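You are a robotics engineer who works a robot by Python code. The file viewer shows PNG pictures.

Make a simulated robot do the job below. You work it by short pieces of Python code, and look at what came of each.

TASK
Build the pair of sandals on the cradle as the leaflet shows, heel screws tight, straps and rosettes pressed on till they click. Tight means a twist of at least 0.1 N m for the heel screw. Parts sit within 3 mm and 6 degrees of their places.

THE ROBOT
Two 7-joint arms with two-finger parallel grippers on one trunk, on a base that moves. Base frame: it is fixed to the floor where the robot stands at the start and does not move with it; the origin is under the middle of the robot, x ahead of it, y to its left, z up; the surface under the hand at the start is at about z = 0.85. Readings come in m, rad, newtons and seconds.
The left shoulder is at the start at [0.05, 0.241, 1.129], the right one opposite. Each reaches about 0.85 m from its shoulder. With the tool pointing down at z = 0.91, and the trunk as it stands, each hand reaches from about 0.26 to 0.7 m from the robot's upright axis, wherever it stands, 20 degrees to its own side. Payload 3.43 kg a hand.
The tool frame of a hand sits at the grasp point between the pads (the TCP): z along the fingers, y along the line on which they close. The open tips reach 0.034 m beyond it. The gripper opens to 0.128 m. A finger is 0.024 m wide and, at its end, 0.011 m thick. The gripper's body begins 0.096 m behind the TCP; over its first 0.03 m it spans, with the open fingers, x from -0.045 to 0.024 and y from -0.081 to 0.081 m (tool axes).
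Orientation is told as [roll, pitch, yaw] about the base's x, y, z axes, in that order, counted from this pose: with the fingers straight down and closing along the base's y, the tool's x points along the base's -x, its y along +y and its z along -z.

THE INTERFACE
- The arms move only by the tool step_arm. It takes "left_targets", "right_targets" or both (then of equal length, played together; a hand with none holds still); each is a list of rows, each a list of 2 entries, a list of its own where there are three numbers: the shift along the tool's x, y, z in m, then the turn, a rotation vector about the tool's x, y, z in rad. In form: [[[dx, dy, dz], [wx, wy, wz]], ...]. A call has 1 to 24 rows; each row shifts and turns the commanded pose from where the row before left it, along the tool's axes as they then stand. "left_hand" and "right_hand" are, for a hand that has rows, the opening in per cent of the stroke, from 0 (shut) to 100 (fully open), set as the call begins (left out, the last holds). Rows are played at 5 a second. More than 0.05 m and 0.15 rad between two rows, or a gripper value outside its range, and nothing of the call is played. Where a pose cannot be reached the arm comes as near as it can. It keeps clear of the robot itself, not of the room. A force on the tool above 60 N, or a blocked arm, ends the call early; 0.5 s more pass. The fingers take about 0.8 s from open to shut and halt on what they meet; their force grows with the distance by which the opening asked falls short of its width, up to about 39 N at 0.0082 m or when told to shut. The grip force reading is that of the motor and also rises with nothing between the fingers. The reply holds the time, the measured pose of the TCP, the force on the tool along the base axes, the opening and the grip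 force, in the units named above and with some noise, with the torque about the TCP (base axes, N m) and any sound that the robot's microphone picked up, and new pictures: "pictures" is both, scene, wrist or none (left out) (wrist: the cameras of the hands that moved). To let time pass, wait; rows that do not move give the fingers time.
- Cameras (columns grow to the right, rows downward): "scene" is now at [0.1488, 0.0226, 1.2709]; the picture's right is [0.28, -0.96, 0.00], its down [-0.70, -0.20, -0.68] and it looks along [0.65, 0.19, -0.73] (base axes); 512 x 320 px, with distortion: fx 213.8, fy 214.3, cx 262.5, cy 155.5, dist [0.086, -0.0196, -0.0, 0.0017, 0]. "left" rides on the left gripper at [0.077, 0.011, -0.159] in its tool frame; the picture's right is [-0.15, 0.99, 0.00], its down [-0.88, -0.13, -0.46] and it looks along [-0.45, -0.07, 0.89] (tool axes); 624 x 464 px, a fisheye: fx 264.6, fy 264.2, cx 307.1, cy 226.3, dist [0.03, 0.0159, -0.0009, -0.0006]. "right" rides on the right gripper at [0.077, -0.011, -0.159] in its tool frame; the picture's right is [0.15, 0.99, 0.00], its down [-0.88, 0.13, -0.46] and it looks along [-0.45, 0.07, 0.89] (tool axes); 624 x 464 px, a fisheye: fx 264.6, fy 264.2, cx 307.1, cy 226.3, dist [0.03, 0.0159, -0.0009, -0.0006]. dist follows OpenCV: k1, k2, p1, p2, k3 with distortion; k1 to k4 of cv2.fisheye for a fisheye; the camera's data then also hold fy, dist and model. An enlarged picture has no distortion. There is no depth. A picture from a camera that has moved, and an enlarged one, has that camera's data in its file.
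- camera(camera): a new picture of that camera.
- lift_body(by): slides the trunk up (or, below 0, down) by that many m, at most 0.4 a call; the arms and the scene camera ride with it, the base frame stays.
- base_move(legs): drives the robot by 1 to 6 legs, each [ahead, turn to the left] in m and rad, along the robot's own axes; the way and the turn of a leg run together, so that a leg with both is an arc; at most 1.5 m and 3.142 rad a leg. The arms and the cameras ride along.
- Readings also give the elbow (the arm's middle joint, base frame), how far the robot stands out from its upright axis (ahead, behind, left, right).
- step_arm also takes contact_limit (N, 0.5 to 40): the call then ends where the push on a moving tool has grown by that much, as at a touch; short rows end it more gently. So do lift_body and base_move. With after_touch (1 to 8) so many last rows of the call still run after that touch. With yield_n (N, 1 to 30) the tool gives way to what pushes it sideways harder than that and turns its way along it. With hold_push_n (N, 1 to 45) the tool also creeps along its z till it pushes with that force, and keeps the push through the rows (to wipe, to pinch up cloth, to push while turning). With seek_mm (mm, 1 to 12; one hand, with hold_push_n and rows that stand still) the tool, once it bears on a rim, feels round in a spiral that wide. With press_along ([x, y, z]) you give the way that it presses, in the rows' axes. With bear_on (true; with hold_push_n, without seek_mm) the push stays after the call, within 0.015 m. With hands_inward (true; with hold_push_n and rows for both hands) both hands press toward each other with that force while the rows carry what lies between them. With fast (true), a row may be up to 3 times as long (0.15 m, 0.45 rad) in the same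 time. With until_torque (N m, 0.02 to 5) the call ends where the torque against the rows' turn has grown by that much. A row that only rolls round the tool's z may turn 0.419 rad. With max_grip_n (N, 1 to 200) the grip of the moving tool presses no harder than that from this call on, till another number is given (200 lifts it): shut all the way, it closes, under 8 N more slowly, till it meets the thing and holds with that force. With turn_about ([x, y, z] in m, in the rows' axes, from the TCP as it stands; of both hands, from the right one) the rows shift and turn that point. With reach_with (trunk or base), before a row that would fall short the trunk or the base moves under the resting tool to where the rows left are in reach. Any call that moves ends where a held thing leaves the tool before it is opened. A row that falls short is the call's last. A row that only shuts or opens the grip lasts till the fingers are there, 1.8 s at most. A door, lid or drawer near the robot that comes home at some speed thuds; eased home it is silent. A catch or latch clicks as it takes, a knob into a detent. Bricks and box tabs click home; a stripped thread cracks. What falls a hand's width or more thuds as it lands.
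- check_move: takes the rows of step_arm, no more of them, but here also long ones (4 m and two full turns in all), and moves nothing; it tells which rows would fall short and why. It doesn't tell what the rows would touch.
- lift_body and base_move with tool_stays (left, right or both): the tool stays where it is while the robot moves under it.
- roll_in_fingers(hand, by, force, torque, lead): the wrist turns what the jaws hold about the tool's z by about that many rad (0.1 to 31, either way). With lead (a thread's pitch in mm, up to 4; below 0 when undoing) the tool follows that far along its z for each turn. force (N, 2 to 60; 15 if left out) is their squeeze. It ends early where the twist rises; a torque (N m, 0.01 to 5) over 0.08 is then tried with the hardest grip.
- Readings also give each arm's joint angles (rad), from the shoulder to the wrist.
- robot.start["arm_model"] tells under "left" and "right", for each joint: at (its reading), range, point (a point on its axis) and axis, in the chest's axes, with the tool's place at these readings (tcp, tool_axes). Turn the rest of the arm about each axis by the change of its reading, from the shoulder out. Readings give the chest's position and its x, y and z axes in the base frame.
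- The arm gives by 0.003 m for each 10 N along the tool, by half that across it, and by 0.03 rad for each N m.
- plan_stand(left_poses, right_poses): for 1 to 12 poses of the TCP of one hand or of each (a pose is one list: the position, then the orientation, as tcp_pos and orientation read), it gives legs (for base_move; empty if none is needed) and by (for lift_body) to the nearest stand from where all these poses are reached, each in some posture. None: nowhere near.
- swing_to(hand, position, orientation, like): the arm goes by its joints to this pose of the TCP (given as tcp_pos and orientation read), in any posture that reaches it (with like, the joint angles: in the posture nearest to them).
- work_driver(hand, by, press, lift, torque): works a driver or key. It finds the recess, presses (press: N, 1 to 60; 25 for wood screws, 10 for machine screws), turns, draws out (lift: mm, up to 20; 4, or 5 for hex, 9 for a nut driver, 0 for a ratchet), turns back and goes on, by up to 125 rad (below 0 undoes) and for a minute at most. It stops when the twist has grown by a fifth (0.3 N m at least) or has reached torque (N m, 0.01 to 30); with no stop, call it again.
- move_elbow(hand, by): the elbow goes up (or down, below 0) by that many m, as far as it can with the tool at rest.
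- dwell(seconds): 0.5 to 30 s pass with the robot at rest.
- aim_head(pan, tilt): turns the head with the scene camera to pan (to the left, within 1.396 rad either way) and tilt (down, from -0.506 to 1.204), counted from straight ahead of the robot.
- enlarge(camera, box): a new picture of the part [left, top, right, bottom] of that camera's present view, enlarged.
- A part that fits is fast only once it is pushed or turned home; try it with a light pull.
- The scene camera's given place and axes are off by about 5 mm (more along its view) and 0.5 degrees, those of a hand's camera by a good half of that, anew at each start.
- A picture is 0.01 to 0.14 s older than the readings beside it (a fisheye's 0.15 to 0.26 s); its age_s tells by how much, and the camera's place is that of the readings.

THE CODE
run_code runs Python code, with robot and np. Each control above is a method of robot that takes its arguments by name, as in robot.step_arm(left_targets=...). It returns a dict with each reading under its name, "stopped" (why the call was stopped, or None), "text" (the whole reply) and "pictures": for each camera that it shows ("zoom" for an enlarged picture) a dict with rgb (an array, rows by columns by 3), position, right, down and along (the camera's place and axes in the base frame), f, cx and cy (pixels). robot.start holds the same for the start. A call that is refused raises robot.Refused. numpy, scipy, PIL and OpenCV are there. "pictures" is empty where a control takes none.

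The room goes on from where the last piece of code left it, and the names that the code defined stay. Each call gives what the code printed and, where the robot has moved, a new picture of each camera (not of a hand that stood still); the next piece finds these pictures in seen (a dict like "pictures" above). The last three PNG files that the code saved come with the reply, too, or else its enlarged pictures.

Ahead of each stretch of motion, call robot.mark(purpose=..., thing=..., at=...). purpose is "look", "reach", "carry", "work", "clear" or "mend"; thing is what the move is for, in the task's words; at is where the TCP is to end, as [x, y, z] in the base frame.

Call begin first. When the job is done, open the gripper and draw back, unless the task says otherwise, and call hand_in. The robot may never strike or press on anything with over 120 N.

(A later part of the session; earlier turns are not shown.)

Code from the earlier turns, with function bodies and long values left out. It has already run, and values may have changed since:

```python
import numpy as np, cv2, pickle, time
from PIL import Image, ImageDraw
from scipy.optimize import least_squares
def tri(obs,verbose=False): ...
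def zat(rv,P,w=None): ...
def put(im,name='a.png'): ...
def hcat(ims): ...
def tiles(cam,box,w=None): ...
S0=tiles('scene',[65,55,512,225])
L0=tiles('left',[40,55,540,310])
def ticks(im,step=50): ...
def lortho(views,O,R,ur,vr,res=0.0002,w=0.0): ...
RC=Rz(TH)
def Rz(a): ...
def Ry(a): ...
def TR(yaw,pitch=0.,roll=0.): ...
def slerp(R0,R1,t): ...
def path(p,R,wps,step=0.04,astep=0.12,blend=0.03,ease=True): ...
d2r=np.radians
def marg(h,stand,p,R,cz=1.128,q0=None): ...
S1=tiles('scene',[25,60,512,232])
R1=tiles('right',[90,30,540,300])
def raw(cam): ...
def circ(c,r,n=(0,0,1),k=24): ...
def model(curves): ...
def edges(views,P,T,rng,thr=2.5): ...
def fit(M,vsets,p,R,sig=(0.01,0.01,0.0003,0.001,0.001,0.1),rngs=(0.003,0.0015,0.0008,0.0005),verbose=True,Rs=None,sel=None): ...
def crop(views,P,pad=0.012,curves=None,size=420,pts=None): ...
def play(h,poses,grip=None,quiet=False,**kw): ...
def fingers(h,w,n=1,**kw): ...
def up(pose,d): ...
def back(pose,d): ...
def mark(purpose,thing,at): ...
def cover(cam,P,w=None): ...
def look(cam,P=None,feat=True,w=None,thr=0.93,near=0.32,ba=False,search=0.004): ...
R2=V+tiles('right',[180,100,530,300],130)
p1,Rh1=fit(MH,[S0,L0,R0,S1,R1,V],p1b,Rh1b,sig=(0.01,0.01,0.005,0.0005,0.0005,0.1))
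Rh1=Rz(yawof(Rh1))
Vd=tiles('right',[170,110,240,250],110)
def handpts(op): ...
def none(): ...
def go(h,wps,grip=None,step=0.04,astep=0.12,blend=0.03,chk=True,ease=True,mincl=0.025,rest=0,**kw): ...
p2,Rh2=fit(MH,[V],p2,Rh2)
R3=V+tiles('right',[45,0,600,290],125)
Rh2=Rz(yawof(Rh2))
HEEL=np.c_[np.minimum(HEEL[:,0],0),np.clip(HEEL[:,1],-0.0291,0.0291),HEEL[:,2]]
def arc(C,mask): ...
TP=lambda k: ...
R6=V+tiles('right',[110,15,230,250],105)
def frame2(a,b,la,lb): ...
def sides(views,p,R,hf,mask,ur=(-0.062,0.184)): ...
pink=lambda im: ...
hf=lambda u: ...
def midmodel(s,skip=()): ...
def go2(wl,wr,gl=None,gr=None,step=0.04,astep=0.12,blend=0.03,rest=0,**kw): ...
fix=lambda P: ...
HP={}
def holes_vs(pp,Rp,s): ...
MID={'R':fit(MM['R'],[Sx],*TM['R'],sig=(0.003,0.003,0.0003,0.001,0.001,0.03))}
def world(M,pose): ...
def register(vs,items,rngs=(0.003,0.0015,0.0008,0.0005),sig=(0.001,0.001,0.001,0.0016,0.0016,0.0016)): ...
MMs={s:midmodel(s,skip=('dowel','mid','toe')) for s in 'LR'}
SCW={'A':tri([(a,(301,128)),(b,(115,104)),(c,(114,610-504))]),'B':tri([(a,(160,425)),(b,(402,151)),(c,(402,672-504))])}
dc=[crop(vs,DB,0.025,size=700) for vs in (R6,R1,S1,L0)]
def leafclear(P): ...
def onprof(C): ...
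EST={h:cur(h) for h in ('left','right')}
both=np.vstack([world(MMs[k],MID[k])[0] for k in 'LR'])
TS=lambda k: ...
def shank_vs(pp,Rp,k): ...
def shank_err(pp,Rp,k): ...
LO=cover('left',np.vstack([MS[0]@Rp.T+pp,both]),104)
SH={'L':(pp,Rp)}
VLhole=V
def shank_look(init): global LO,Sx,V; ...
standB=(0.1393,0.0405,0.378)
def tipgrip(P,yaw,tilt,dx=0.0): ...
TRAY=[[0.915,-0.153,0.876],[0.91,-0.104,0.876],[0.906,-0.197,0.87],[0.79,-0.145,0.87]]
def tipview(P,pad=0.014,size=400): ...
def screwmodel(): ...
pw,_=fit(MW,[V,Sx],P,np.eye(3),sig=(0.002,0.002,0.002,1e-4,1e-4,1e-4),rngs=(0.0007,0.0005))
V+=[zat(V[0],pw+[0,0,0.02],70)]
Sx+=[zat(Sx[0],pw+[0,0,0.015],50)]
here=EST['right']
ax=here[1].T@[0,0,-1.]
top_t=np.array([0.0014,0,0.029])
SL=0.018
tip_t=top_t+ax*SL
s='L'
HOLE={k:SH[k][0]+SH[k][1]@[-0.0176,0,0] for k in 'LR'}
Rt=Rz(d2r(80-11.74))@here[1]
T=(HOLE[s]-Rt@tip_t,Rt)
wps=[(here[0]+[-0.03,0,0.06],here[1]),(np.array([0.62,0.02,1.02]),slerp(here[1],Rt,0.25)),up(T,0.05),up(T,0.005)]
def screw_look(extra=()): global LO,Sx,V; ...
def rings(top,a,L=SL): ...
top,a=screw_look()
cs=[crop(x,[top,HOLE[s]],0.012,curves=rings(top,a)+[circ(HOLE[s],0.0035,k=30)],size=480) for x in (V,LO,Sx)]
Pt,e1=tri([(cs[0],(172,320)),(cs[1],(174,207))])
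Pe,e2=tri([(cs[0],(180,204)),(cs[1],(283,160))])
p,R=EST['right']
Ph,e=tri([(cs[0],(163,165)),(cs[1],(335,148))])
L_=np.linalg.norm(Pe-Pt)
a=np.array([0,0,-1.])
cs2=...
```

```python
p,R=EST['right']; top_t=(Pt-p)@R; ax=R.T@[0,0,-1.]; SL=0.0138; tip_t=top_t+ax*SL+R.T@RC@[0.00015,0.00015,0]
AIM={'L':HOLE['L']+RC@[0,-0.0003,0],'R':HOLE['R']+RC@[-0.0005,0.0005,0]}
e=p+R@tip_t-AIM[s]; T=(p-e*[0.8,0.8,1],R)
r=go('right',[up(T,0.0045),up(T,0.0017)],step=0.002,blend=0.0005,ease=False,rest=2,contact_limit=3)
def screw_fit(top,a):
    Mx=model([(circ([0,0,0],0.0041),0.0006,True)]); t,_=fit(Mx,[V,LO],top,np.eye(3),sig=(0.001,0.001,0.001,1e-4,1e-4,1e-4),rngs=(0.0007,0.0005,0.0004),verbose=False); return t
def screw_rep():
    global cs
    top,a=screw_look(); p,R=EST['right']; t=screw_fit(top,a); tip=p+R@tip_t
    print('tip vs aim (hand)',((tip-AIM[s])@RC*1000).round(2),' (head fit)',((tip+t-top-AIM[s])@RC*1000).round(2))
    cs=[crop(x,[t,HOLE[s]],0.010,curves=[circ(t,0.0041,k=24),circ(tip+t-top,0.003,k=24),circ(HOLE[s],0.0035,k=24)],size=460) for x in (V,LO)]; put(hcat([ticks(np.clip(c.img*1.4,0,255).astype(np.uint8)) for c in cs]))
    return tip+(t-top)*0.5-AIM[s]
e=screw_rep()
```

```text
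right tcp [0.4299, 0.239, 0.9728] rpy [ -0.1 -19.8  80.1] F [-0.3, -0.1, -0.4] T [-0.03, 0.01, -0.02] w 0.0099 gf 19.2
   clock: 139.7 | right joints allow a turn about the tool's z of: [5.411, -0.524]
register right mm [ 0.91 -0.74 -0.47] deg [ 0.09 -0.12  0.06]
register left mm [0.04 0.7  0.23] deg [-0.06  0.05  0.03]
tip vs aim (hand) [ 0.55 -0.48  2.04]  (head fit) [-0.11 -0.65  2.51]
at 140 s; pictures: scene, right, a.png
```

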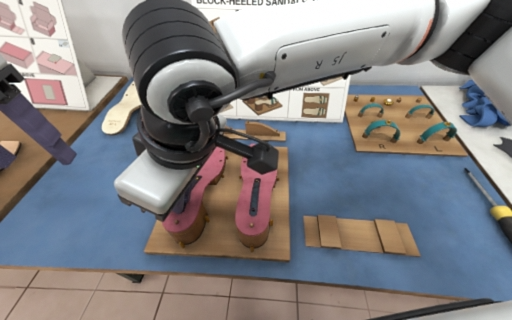

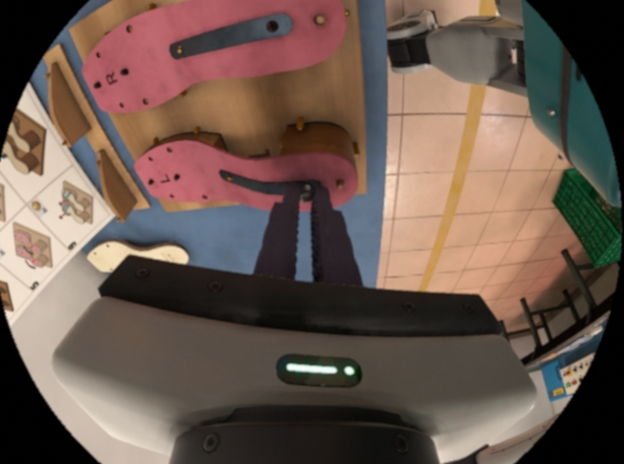

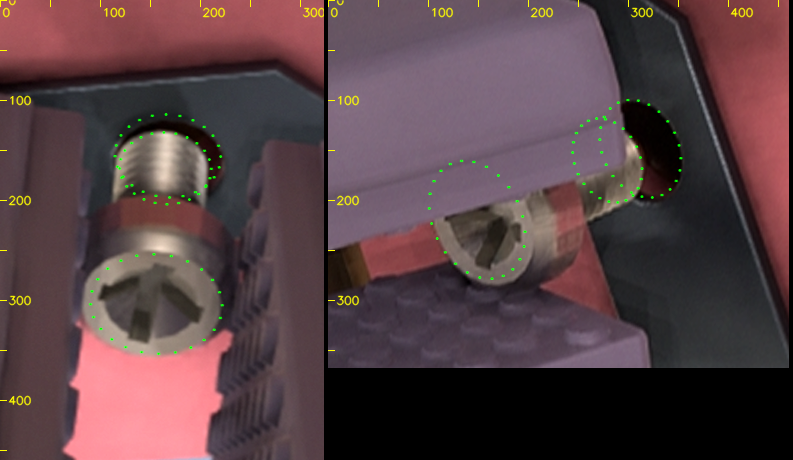

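```python
p,R=EST['right']; T=(p-RC@[0.0002,-0.0005,0.0022],R)
r=go('right',[up(T,0.001),up(T,-0.007)],step=0.0015,blend=0.0005,ease=False,rest=2,contact_limit=3)
e=screw_rep()
```

```text
right tcp [0.4293, 0.2417, 0.9663] rpy [ -0.1 -19.8  80.1] F [-0.4, 0.9, 0.0] T [0.03, 0.02, -0.02] w 0.0099 gf 18.6
   clock: 141.7 | right joints allow a turn about the tool's z of: [5.411, -0.524] | stopped in row 8 (right hand): the force on the tool changed by as much as was asked; the commanded pose now lies on the row's line, as far along as the tool got
register right mm [ 0.09 -0.78 -0.98] deg [ 0.08 -0.19  0.05]
register left mm [ 0.33 -0.57  0.94] deg [0.1  0.13 0.04]
tip vs aim (hand) [ 0.39  0.77 -5.19]  (head fit) [-0.29  0.63 -4.75]
at 142 s; pictures: scene, right, a.png
```

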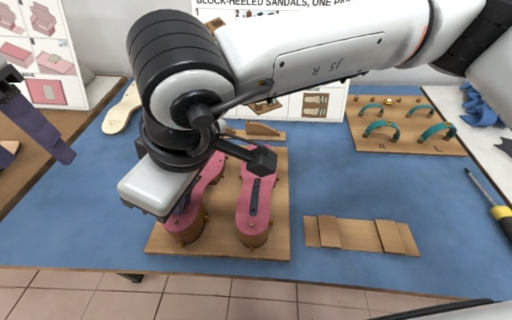

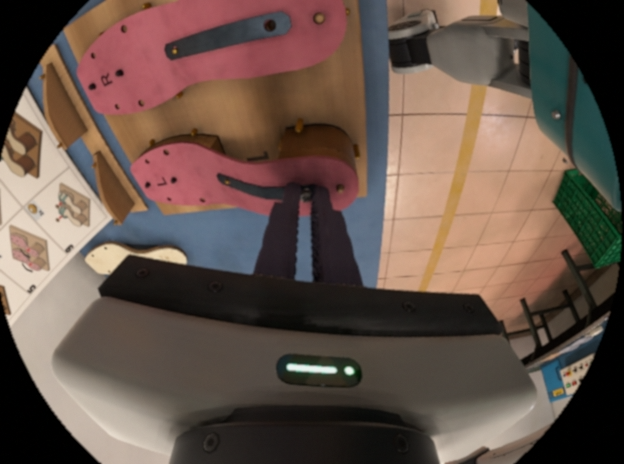

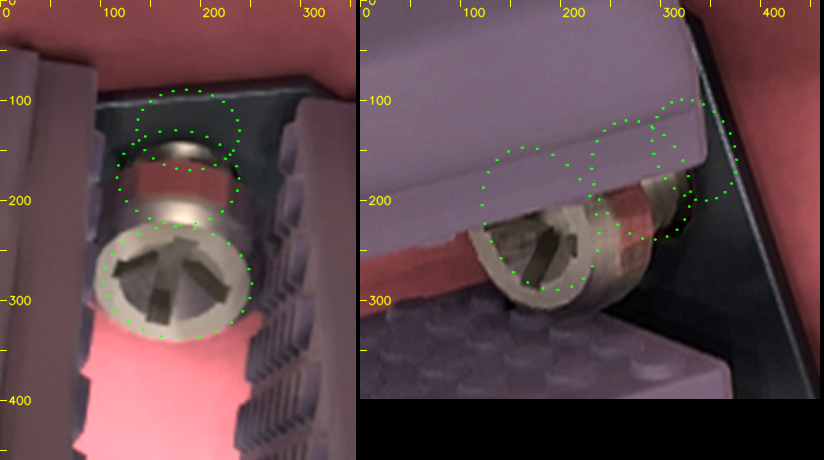

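```python
p,R=EST['right']
for x in (0.012,0.007): print('corner',((p+R@[x,0,0.034])-HOLE[s])@RC*1000)
Mb2=model([(HEEL[::2]+[0,0,0.0575],0.002,True)])
hp=HP['L']; 
Sx2=cover('scene',world(Mb2,HP['R'])[0])
put(hcat([np.clip(crop(VLhole,[HOLE['L']],0.006,curves=[circ(HOLE['L'],0.0035),circ(HP['L'][0]+HP['L'][1]@[-0.018,0,0.0575],0.0033)],size=350).img*1.8,0,255).astype(np.uint8),
 crop(R2,[p1+Rh1@[-0.018,0,0.0575+0.003]],0.007,size=350).img,crop(R3,[p2+Rh2@[-0.018,0,0.0575+0.003]],0.007,size=350).img]))
```

```text
corner [-2.8756 -8.9938  1.5623]
corner [-1.5333 -4.4901  3.2695]
at 142 s; pictures: a.png
```

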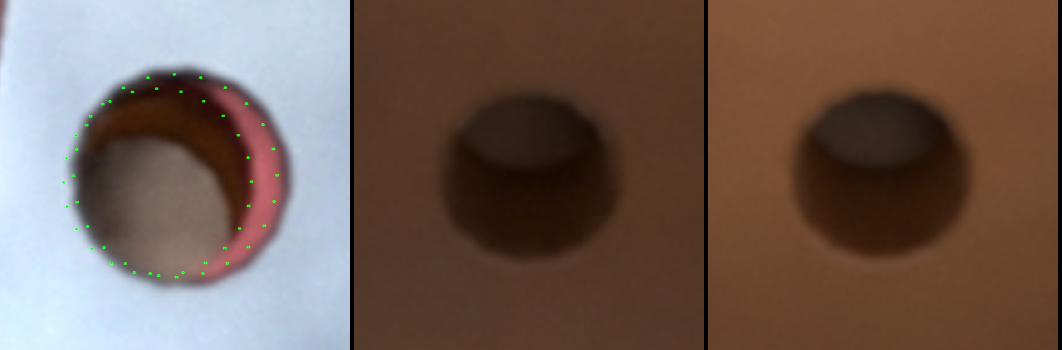

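```python
p,R=EST['right']
r=go('right',[(p+RC@[-0.0004,-0.0006,0.0],R),(p+RC@[-0.0004,-0.0006,-0.0025],R)],step=0.0007,blend=0.0002,ease=False,rest=2,contact_limit=4)
e=screw_rep()
```

```text
right tcp [0.4293, 0.2416, 0.9663] rpy [ -0.1 -19.8  80.1] F [0.1, 0.3, 0.3] T [0.01, 0.0, -0.01] w 0.0099 gf 18.6
   clock: 143.3 | right joints allow a turn about the tool's z of: [5.411, -0.698] | stopped in row 5 (right hand): the force on the tool changed by as much as was asked; the commanded pose now lies on the row's line, as far along as the tool got
register right mm [ 0.07 -0.76 -0.9 ] deg [ 0.05 -0.21  0.05]
register left mm [ 0.4  -0.23  1.02] deg [0.06 0.13 0.01]
tip vs aim (hand) [ 0.43  0.56 -5.21]  (head fit) [-0.24  0.44 -4.87]
at 143 s; pictures: scene, a.png
```

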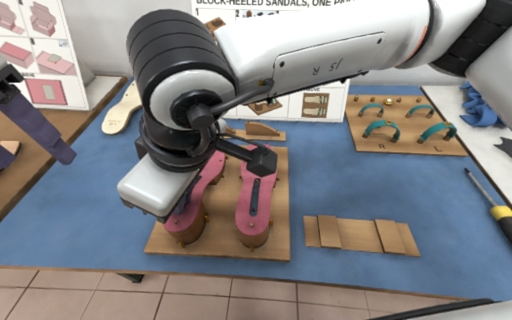

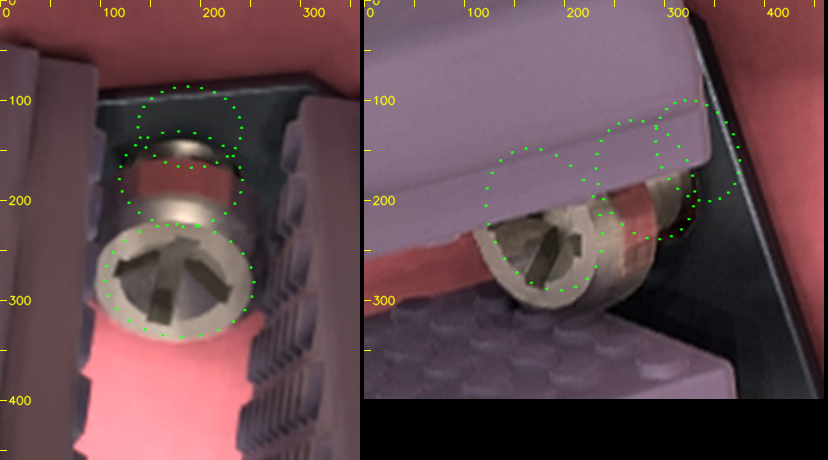

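```python
here=EST['right']
mark('clear','heel screw',up(here,0.04)[0])
r=fingers('right',0.024,n=2)
e=screw_rep()
top=screw_fit(here[0]+here[1]@top_t,None); print('head top vs heel hole',(top-(HP[s][0]+HP[s][1]@[-0.018,0,0.0575]))@RC*1000)
```

```text
right tcp [0.4289, 0.2414, 0.9664] rpy [ -0.1 -19.9  80.2] F [1.3, 0.2, 1.0] T [0.03, -0.05, -0.03] w 0.0235 gf 0.1
   clock: 144.0 | right joints allow a turn about the tool's z of: [5.411, -0.698]
register right mm [ 0.17 -0.62 -1.34] deg [ 0.04 -0.19 -0.03]
register left mm [1.6  1.24 0.18] deg [ 0.05  0.06 -0.  ]
tip vs aim (hand) [ 0.16  0.5  -4.96]  (head fit) [-0.21  0.8  -4.75]
head top vs heel hole [ 0.8889  0.3931 13.2982]
at 144 s; pictures: scene, right, a.png
```

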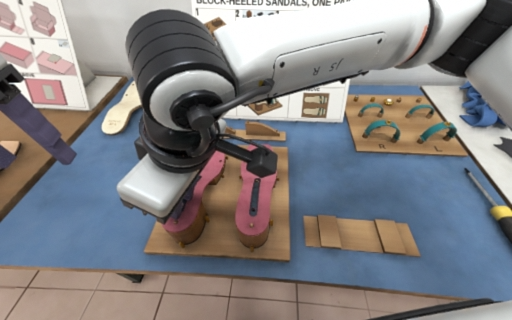

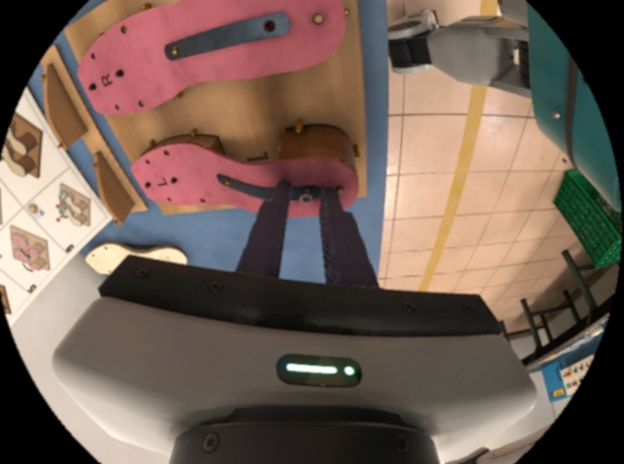

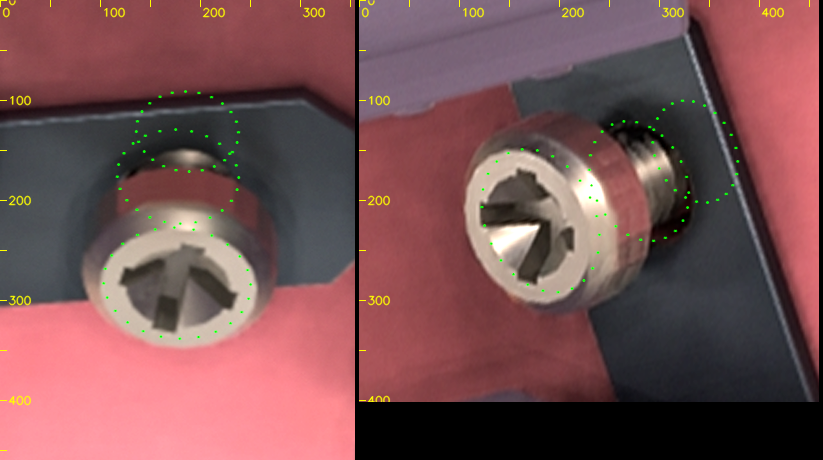

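```python
here=EST['right']
PA=pw+(SCW['A'][0]-SCW['B'][0])*[1,1,0]
G=tipgrip(np.r_[PA[:2],0.8719],d2r(21),d2r(28),0.003)
mark('reach','second heel screw',G[0])
wps=[up(here,0.05),(np.array([0.62,0.02,1.02]),slerp(here[1],G[1],0.8)),back(G,0.07),back(G,0.018)]
print(min(leafclear(handpts(0.028)@R.T+p) for p,R in path(*here,wps)))
r=go('right',wps,grip=0.024,rest=2)
V=look('right',TRAY,w=104); V+=[zat(V[0],PA,70)]
Sx=look('scene',TRAY,w=60); Sx+=[zat(Sx[0],PA,50)]
cs=tipview(PA,0.02,450)
```

```text
0.011262046443312603
right tcp [0.8889, -0.1101, 0.9169] rpy [  0.3 -27.8  20.9] F [-0.8, 0.4, -0.5] T [0.02, -0.01, 0.01] w 0.0235 gf 0.1
   clock: 148.1 | right joints allow a turn about the tool's z of: [5.76, -0.175]
tool [ 0.8898 -0.1101  0.9173] [  0.37 -27.82  20.78] vs plan mm [-1.4  1.8 -1.9] deg [ 0.24  0.29 -0.05]
locate scene 5 deg [ 0.01 -0.01 -0.01] mm [-0.   0.   0.1] res {} rms 0.1
in tool [-0.7681 -2.425  46.5209]
at 148 s; pictures: scene, right, a.png
```

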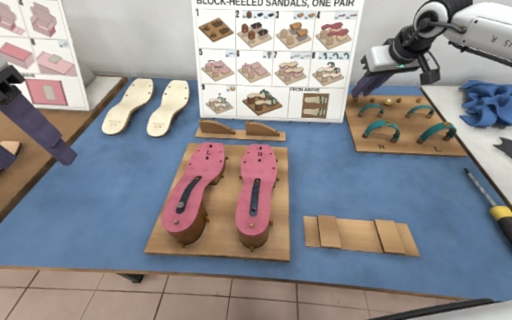

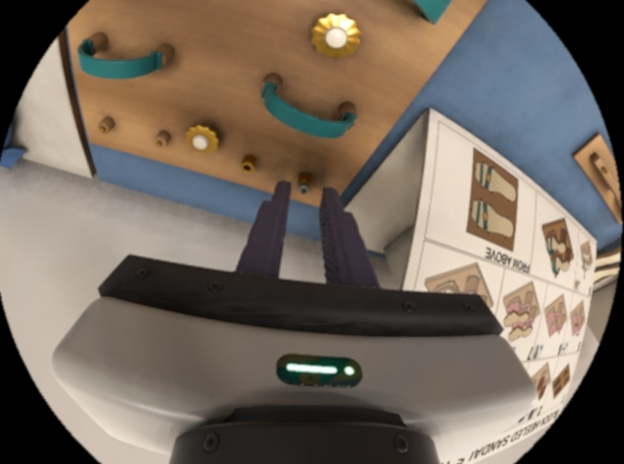

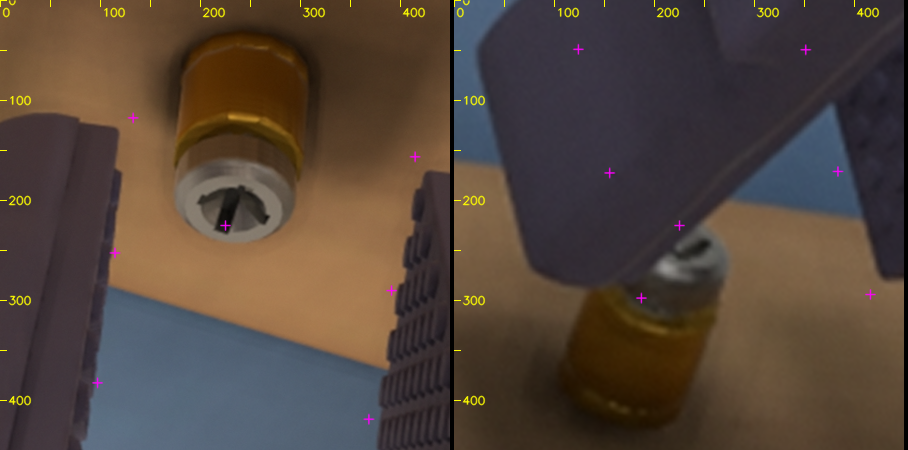

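```python
R12=V+tiles('right',[60,0,400,190],110)
PA,e=tri([(cs[0],(234,207)),(cs[1],(222,243))]); print(PA,e)
PA=np.r_[cs[0].onz((234,207),0.8752)[:2],0.8752]; print(PA)
G=tipgrip(PA-[0,0,0.0038],d2r(21),d2r(28),0.003)
r=go('right',[back(G,0.008),G],step=0.006,blend=0.004,contact_limit=5,rest=2)
V=look('right',TRAY,w=104); V+=[zat(V[0],PA,70)]
Sx=look('scene',TRAY,w=60); Sx+=[zat(Sx[0],PA,50)]
cs=tipview(PA,0.018,450)
```

```text
[ 0.91   -0.1041  0.8755] [0.03 0.03]
[ 0.9103 -0.104   0.8752]
right tcp [0.8991, -0.1092, 0.904] rpy [ -0.3 -27.7  21. ] F [-0.4, 0.0, 0.1] T [0.03, 0.03, 0.0] w 0.0235 gf 0.1
   clock: 149.6 | right joints allow a turn about the tool's z of: [5.76, -0.175]
tool [ 0.8996 -0.1094  0.9034] [ -0.24 -27.76  20.96] vs plan mm [ 1.7 -0.7  0.6] deg [-0.28  0.15 -0.15]
locate scene 5 deg [ 0.01 -0.01 -0.  ] mm [0.  0.  0.1] res {} rms 0.1
in tool [ 2.585   1.3969 30.5097]
at 150 s; pictures: scene, right, a.png
```

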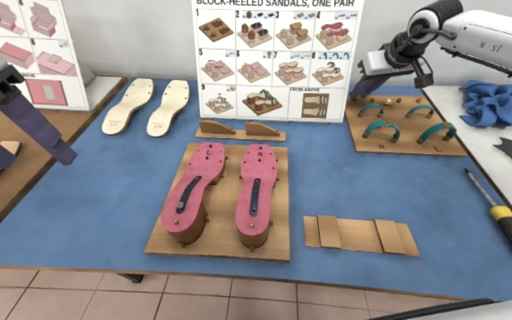

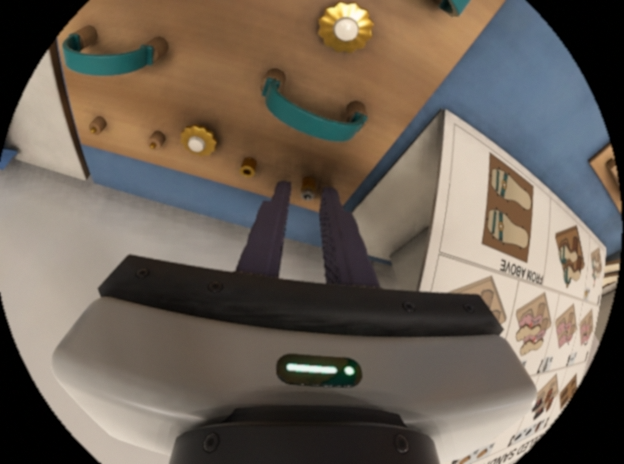

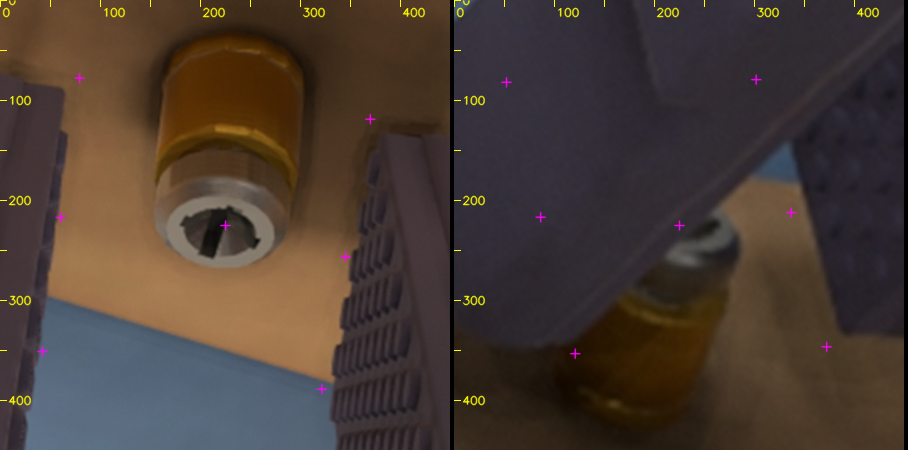

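```python
p,R=EST['right']; c=(p+R@[0,0.0009,0],R)
r=play('right',[c,c],quiet=True)
r=fingers('right',0.0,max_grip_n=15)
here=EST['right']
mark('carry','second heel screw',HOLE['R']+[0,0,0.04])
r=go('right',[up(here,0.018)],step=0.005,ease=False,rest=2,contact_limit=8)
V=look('right',TRAY,w=104); V+=[zat(V[0],PA+[0,0,0.018],70)]
Sx=[raw('scene')]; Sx+=[zat(Sx[0],PA+[0,0,0.012],50)]
cs=tipview(PA+[0,0,0.012],0.02,400)
```

```text
right tcp [0.8987, -0.109, 0.9036] rpy [ -0.3 -27.8  21.4] F [0.2, -0.6, 0.0] T [0.01, -0.01, 0.02] w 0.0099 gf 22.0
   clock: 151.4 | right joints allow a turn about the tool's z of: [5.76, -0.175]
right tcp [0.8989, -0.1094, 0.9213] rpy [ -0.3 -27.8  21.4] F [0.2, -0.1, -0.1] T [-0.03, 0.01, 0.0] w 0.0097 gf 22.0
   clock: 152.8 | right joints allow a turn about the tool's z of: [5.76, -0.175]
tool [ 0.8998 -0.1094  0.9212] [ -0.26 -27.87  21.36] vs plan mm [ 0.5 -0.8 -0.2] deg [ 0.03 -0.12  0.39]
in tool [ 5.5332  1.3865 35.5239]
at 153 s; pictures: scene, right, a.png
```

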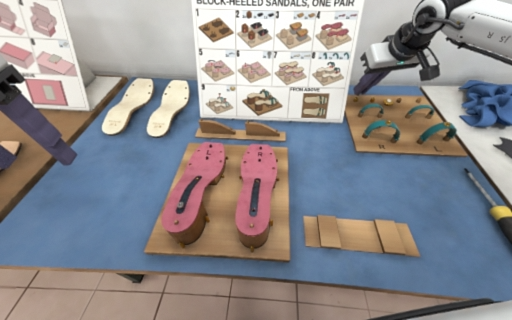

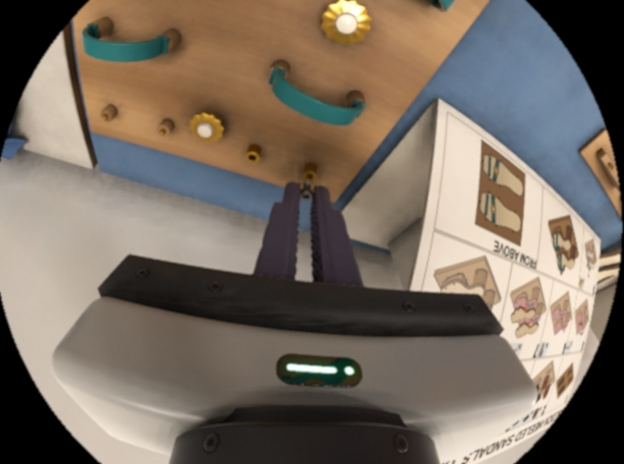

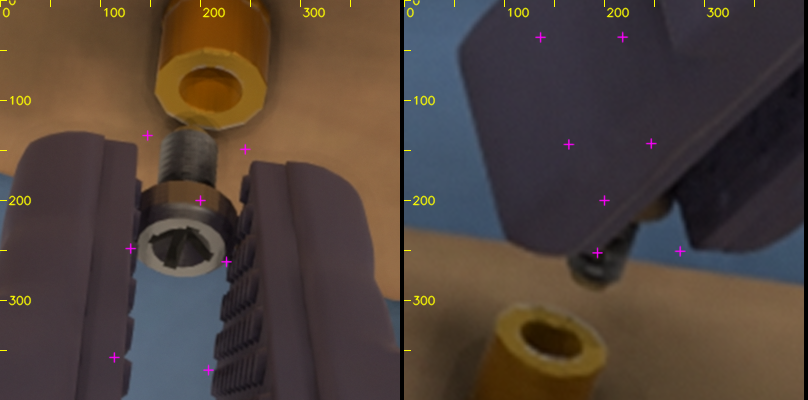

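```python
here=EST['right']; p,R=here
Pe,e2=tri([(cs[0],(189,150)),(cs[1],(194,273))]); print((Pe-p)@R*1000,e2)
Pt=cs[0].onplane((182,248),p+R@[0,-0.0003,0],R[:,1]); print((Pt-p)@R*1000)
ax=R.T@[0,0,-1.]; top_t=np.array([0.0022,-0.0003,0.0307]); tip_t=top_t+ax*SL; print(tip_t*1000)
s='R'; Rt=Rz(d2r(-158-21.4))@R; T=(AIM[s]-Rt@tip_t,Rt)
Rm=lambda a:Rz(d2r(a))@R
wps=[(p+[-0.045,-0.015,0.055],R),(np.array([0.70,-0.05,1.02]),Rm(-45)),(np.array([0.56,0.07,1.03]),Rm(-125)),up(T,0.04),up(T,0.006)]
print(min(leafclear(handpts(0.012)@R_.T+p_) for p_,R_ in path(*here,wps)))
r=go('right',wps,astep=0.14,rest=2)
top,a=screw_look(); print((top+a*SL-AIM[s])@RC*1000,a)
def rings(top,a,L=SL): return [circ(top+a*z,r_,a,k=24) for z,r_ in ((0,0.0044),(L,0.003))]
cs=[crop(x,[top,HOLE[s]],0.010,curves=rings(top,a)+[circ(HOLE[s],0.0035,k=24)],size=480) for x in (V,LO,Sx)]; put(hcat([ticks(np.clip(c.img*1.3,0,255).astype(np.uint8)) for c in cs])); print([c.img.shape for c in cs])
```

```text
[ 9.3596 -0.3159 42.3572] [0.97 0.97]
[ 4.6865 -0.3    23.5999]
[ 8.652  -0.2457 42.8987]
0.031980070591295734
right tcp [0.4596, 0.1337, 0.9742] rpy [  -0.1  -27.8 -158. ] F [0.6, -0.6, 0.8] T [0.03, -0.01, 0.01] w 0.0097 gf 21.8
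   clock: 159.1 | right joints allow a turn about the tool's z of: [2.269, -4.538]
register right mm [ 0.03 -1.42 -0.42] deg [ 0.14 -0.25  0.01]
register left mm [ 0.08 -0.18 -0.18] deg [ 0.05 -0.11 -0.08]
[0.574  1.2234 3.3785] [ 0.0066  0.0007 -1.    ]
[(480, 343, 3), (393, 480, 3), (480, 383, 3)]
at 159 s; pictures: scene, right, a.png
```

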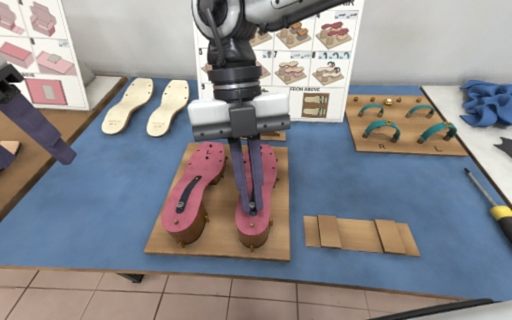

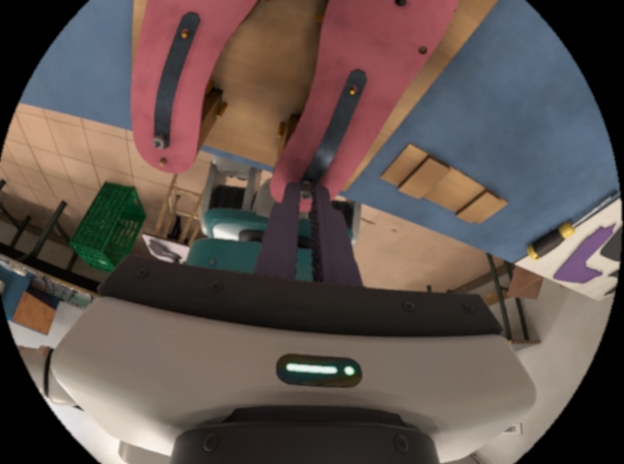

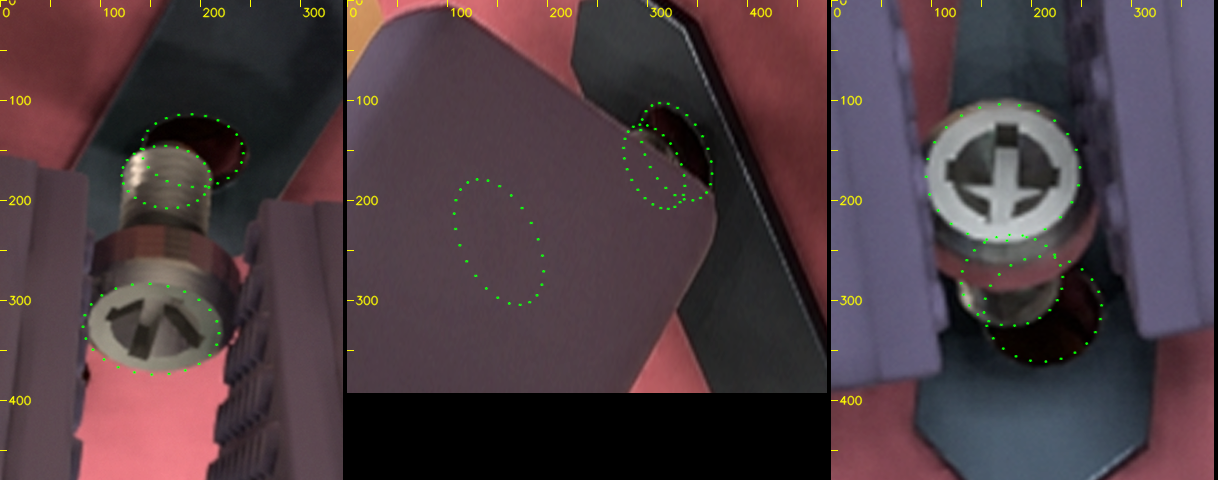

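```python
def screw_fit(top,a):
    Mx=model([(circ([0,0,0],0.0044),0.0006,True)]); t,_=fit(Mx,[V,Sx],top,np.eye(3),sig=(0.001,0.001,0.001,1e-4,1e-4,1e-4),rngs=(0.0007,0.0005,0.0004),verbose=False); return t
def screw_rep():
    global cs
    top,a=screw_look(); p,R=EST['right']; t=screw_fit(top,a); tip=p+R@tip_t
    print('tip vs aim (hand)',((tip-AIM[s])@RC*1000).round(2),' (head fit)',((tip+t-top-AIM[s])@RC*1000).round(2))
    cs=[crop(x,[t,HOLE[s]],0.010,curves=[circ(t,0.0044,k=24),circ(tip+t-top,0.003,k=24),circ(HOLE[s],0.0035,k=24)],size=420) for x in (V,Sx)]; put(hcat([ticks(np.clip(c.img*1.3,0,255).astype(np.uint8)) for c in cs]))
    return tip+(t-top)*0.5-AIM[s]
p,R=EST['right']; e=p+R@tip_t-AIM[s]; T=(p-e*[0.7,0.7,1],R)
r=go('right',[up(T,0.003),up(T,0.0015)],step=0.0015,blend=0.0005,ease=False,rest=2,contact_limit=3)
e=screw_rep()
```

```text
right tcp [0.4583, 0.1314, 0.9745] rpy [  -0.1  -27.8 -158. ] F [0.5, 0.1, -0.6] T [-0.02, -0.05, -0.04] w 0.0097 gf 22.2
   clock: 160.1 | right joints allow a turn about the tool's z of: [2.269, -4.538]
register right mm [ 0.19 -0.65 -1.35] deg [ 0.17 -0.29  0.02]
register left mm [ 0.32 -0.17 -0.05] deg [ 0.05 -0.07 -0.07]
tip vs aim (hand) [-0.38  0.12  2.11]  (head fit) [-0.12  0.    2.04]
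at 160 s; pictures: scene, a.png
```

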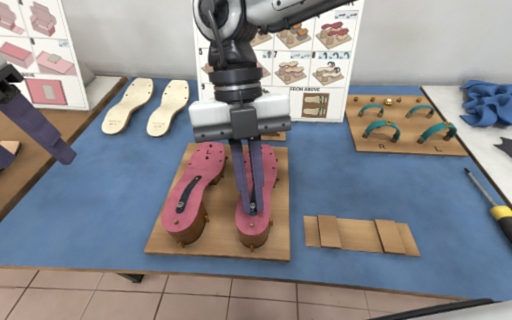

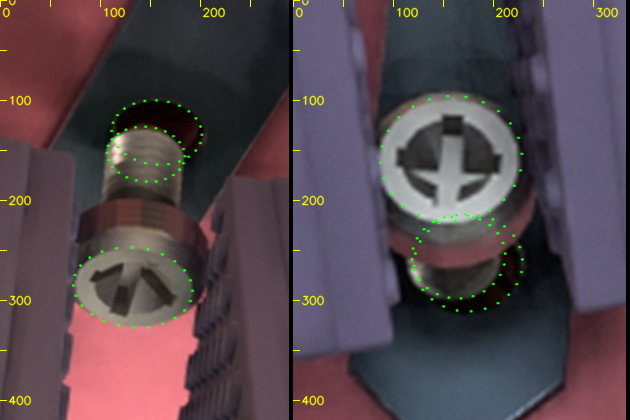

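```python
p,R=EST['right']; T=(p+RC@[0.0003,-0.0002,-0.002],R)
r=go('right',[up(T,0.001),up(T,-0.0065)],step=0.0015,blend=0.0005,ease=False,rest=2,contact_limit=3)
e=screw_rep()
```

```text
right tcp [0.4587, 0.1308, 0.9667] rpy [  -0.1  -27.8 -158. ] F [-0.2, 0.7, -0.2] T [0.0, 0.01, -0.03] w 0.0097 gf 22.1
   clock: 162.1 | right joints allow a turn about the tool's z of: [2.269, -4.538] | stopped in row 7 (right hand): the force on the tool changed by as much as was asked; the commanded pose now lies on the row's line, as far along as the tool got
register right mm [ 0.39 -0.68 -0.46] deg [ 0.2  -0.34  0.04]
register left mm [ 0.05 -0.28  0.2 ] deg [0.08 0.02 0.  ]
tip vs aim (hand) [-0.04 -0.07 -4.85]  (head fit) [ 0.15 -0.17 -4.96]
at 162 s; pictures: scene, right, a.png
```

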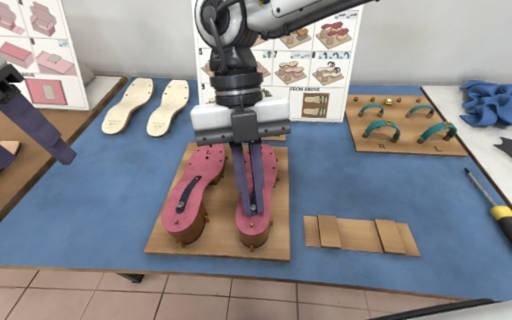

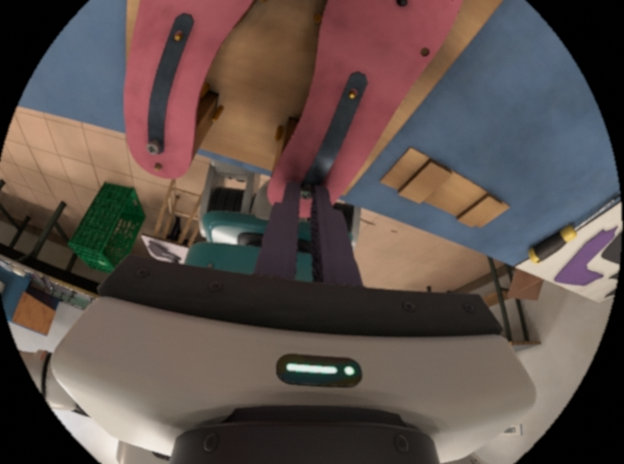

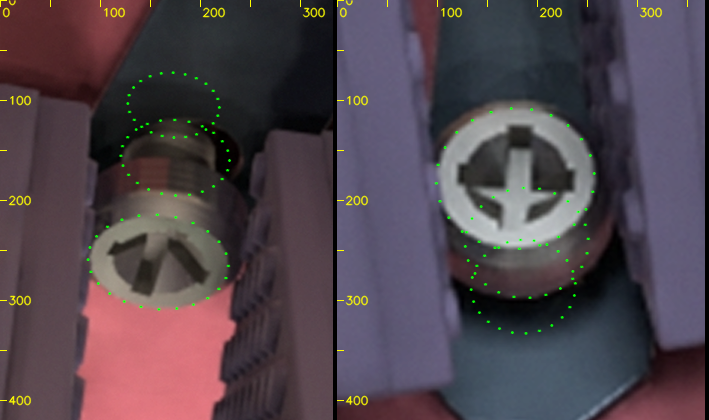

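```python
here=EST['right']
mark('clear','second heel screw',up(here,0.05)[0])
r=fingers('right',0.022,n=2)
e=screw_rep(); SCT={'R':screw_fit(here[0]+here[1]@top_t,None)}; print((SCT['R']-HOLE['R'])@RC*1000)
im0=np.array(Image.open('a.png'))
a,b,c,d=dc
tip,e=tri([(b,(93,638)),(c,(74,76)),(d,(453,625))]); print('tip',tip,e)
def axis_from(lines):
    N=[];C=[]
    for v,u1,u2 in lines:
        p,dd=v.ray([u1,u2]); n=np.cross(dd[0],dd[1]); N.append(n/np.linalg.norm(n)); C.append(p)
    N=np.array(N); dvec=np.linalg.svd(N)[2][-1]; 
    return dvec,N,np.array(C)
dv,N,C=axis_from([(a,(146,395),(178,520)),(b,(84.5,380),(92,600)),(c,(200,300),(93,110)),(d,(285,375),(428,590))]); dv*=np.sign(dv[0])
P0=np.linalg.lstsq(np.vstack([N,dv]),np.r_[(N*C).sum(1),dv@tip],rcond=None)[0]; print(P0,dv,np.degrees(np.arctan2(dv[1],dv[0])),np.degrees(np.arcsin(dv[2])),((N*(P0-C)).sum(1)*1000))
RD=Rz(np.arctan2(dv[1],dv[0]))@Ry(-np.arcsin(dv[2]))
ims=[]
for vs in (R1,R6,R2+Vd,S1):
    cc=vs[0].pose()[0]-P0; n=cc-dv*(cc@dv); n/=np.linalg.norm(n); Rv=np.stack([dv,np.cross(n,dv),n],1); print(np.degrees(np.arcsin(n[2])))
    ims.append(lortho(vs,P0,Rv,(-0.215,0.008),(-0.03,0.03),0.00025).drawn(0.01))
put(hcat(ims+[im0[:,im0.shape[1]//2:]]))
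```

```text
right tcp [0.4587, 0.1307, 0.9667] rpy [  -0.1  -27.8 -158. ] F [-0.6, -0.1, 0.6] T [0.04, 0.0, -0.01] w 0.0217 gf 0.0
   clock: 162.8 | right joints allow a turn about the tool's z of: [2.269, -4.538]
register right mm [-0.26 -0.27  0.22] deg [ 0.06 -0.09  0.04]
register left mm [-0.07 -0.37  0.39] deg [ 0.09 -0.01 -0.01]
tip vs aim (hand) [-0.03 -0.29 -4.93]  (head fit) [ 0.33 -0.06 -4.86]
[-0.2989  0.414   8.9386]
tip [ 0.6811 -0.3212  0.8557] [0.15 0.43 0.36]
[ 0.6801 -0.316   0.8603] [ 0.9838  0.1792 -0.0091] 10.324152853062111 -0.5199921893419488 [ 1.2044 -1.3265 -0.5382  0.6951]
52.91476644959977
59.12785846989961
73.00107758801792
42.188200298946285
at 163 s; pictures: scene, right, a.png
```

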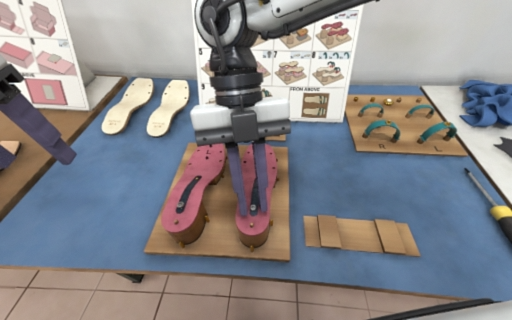

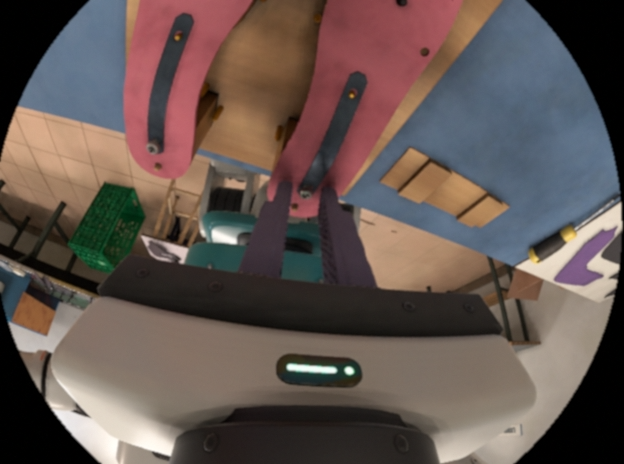

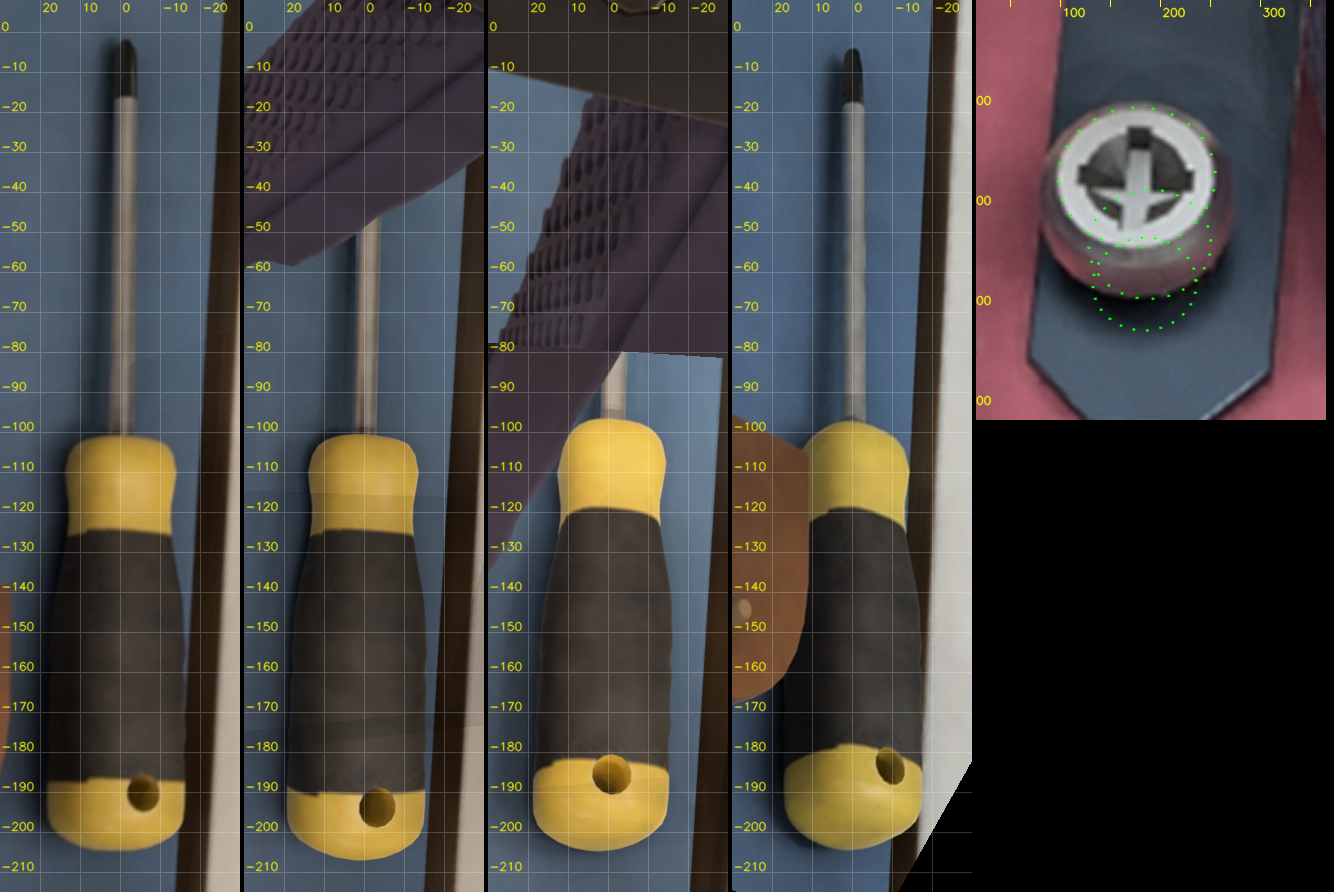

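```python
PROF=[(s_,0.0029) for s_ in np.arange(-0.093,-0.017,0.003)]+[(s_,0.0172) for s_ in np.arange(-0.186,-0.155,0.003)]
def revpts(c,tip,dv,prof=PROF):
    S=np.array([a for a,b in prof]); r=np.array([b for a,b in prof]); A=tip+S[:,None]*dv; m=np.cross(dv,A-c); m/=np.linalg.norm(m,axis=1,keepdims=True)
    return np.vstack([A+m*r[:,None],A-m*r[:,None]])
def fitrev(vsets,tip,dv,prof=PROF,rngs=(0.003,0.002,0.001,0.0006),sig=0.005):
    e1=np.cross(dv,[0,0,1] if abs(dv[2])<0.9 else [1,0,0]); e1/=np.linalg.norm(e1); e2=np.cross(dv,e1); x=np.zeros(4)
    def ax_(x):
        t=tip+e1*x[0]+e2*x[1]; b=tip-0.17*dv+e1*x[2]+e2*x[3]; d=t-b; return t,d/np.linalg.norm(d)
    for rng in rngs:
        t,d=ax_(x); E=[]
        for vs in vsets:
            P=revpts(vs[0].pose()[0],t,d,prof); E+=edges(vs,P,np.tile(d,(len(P),1)),rng)
        def res(x):
            t,d=ax_(x); return np.concatenate([((v.proj(revpts(v.pose()[0],t,d,prof)[I])-uv)*n).sum(1)/s_ for v,I,uv,n,s_ in E])
        x=least_squares(lambda x:np.r_[res(x)/max(0.0003,rng/4),x/sig],x,loss='cauchy',x_scale=1e-3).x
    t,d=ax_(x); print('axis',t.round(4),d.round(4),'moved',(x*1000).round(1),'n',len(res(x)),'med',np.round(np.median(np.abs(res(x)))*1000,2)); return t,d
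dv=Rz(d2r(9.3))@np.array([np.cos(d2r(3.3)),0,-np.sin(d2r(3.3))])
DT,DV=fitrev([R1,R6,R2+Vd,S1,L0,S0],tip,dv); print(np.degrees(np.arctan2(DV[1],DV[0])),np.degrees(np.arcsin(DV[2])))
ims=[]
for vs in (R1,R6,Vd,S1,L0):
    cc=vs[0].pose()[0]-DT; n=cc-DV*(cc@DV); n/=np.linalg.norm(n); Rv=np.stack([DV,np.cross(n,DV),n],1)
    ims.append(lortho(vs,DT,Rv,(-0.215,0.008),(-0.025,0.025),0.0003).drawn(0.01))
put(hcat(ims))
dyaw=np.arctan2(DV[1],DV[0]); dpit=-np.arcsin(DV[2])
RG=TR(dyaw,-np.pi/2+dpit)
for depth in (0.025,0.035):
    P=DT-DV*(0.2045-depth); H=handpts(0.055)@RG.T+P; over=H[:,0]>0.3795-0.1186*H[:,1]-0.004
    print(depth,P,'lowest over the table',H[over][:,2].min(),'body gap to the edge',(0.3795-0.1186*H[H[:,2]<0.853][:,1]-H[H[:,2]<0.853][:,0]).min())
    for q0 in ([1.0,1.5,-1.5,2.2,-1.5,0.0,-2.0],[0,1.2,-0.5,2.0,-1.5,1.0,-1.0],[0.3,1.8,0.5,2.0,1.0,1.0,1.0],[-0.5,1.0,0,2.0,0,-1.0,0],[0.5,2.0,-0.5,2.2,0.5,-1.5,-2]):
        q,err,m,c,Pj=marg('right',standB,P,RG,q0=np.array(q0)); print(round(err,3),round(m,2),round(c,3),q.round(2),(Rz(standB[2])@Pj[3]+[standB[0],standB[1],1.128]).round(2))
```

```text
axis [ 0.6804 -0.3154  0.8612] [0.9795 0.2016 0.0066] moved [-5.9 -5.5  1.1  5.4] n 247 med 0.42
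11.629520797929063 0.3757024863252081
0.025 [ 0.5046 -0.3516  0.8601] lowest over the table 0.8475063864326557 body gap to the edge -0.12100959246595983
0.055 0.0 0.139 [ 1.65  2.57 -2.57  2.04 -2.41 -0.84 -3.  ] [ 0.11 -0.42  1.09]
0.487 0.0 -0.085 [ 0.68 -0.4  -2.57  2.51 -1.43  2.01  1.8 ] [0.38 0.02 0.9 ]
0.0 0.15 -0.004 [-0.74 -0.25  1.17  2.03 -0.93  0.98  1.48] [ 0.07 -0.18  0.9 ]
0.0 0.23 0.024 [-0.93 -0.15  0.99  2.03 -0.69  0.82  1.29] [ 0.04 -0.23  0.93]
0.146 0.0 0.212 [-0.28  1.64 -1.6   2.03 -1.52 -1.93 -3.  ] [ 0.39 -0.45  1.13]
0.035 [ 0.5144 -0.3495  0.8601] lowest over the table 0.8335023159482451 body gap to the edge -0.13104316889537454
0.051 0.0 0.139 [ 1.67  2.57 -2.57  2.04 -2.41 -0.81 -3.  ] [ 0.11 -0.42  1.09]
0.489 0.0 -0.085 [ 0.73 -0.4  -2.57  2.51 -1.47  2.01  1.77] [0.39 0.02 0.91]
0.0 0.17 0.002 [-0.74 -0.23  1.14  2.03 -0.94  0.94  1.48] [ 0.07 -0.19  0.9 ]
0.0 0.22 0.031 [-0.93 -0.12  0.96  2.03 -0.67  0.78  1.27] [ 0.04 -0.23  0.93]
0.144 0.0 0.211 [-0.3   1.65 -1.56  2.03 -1.51 -1.9  -3.  ] [ 0.39 -0.45  1.13]
at 163 s; pictures: a.png
```

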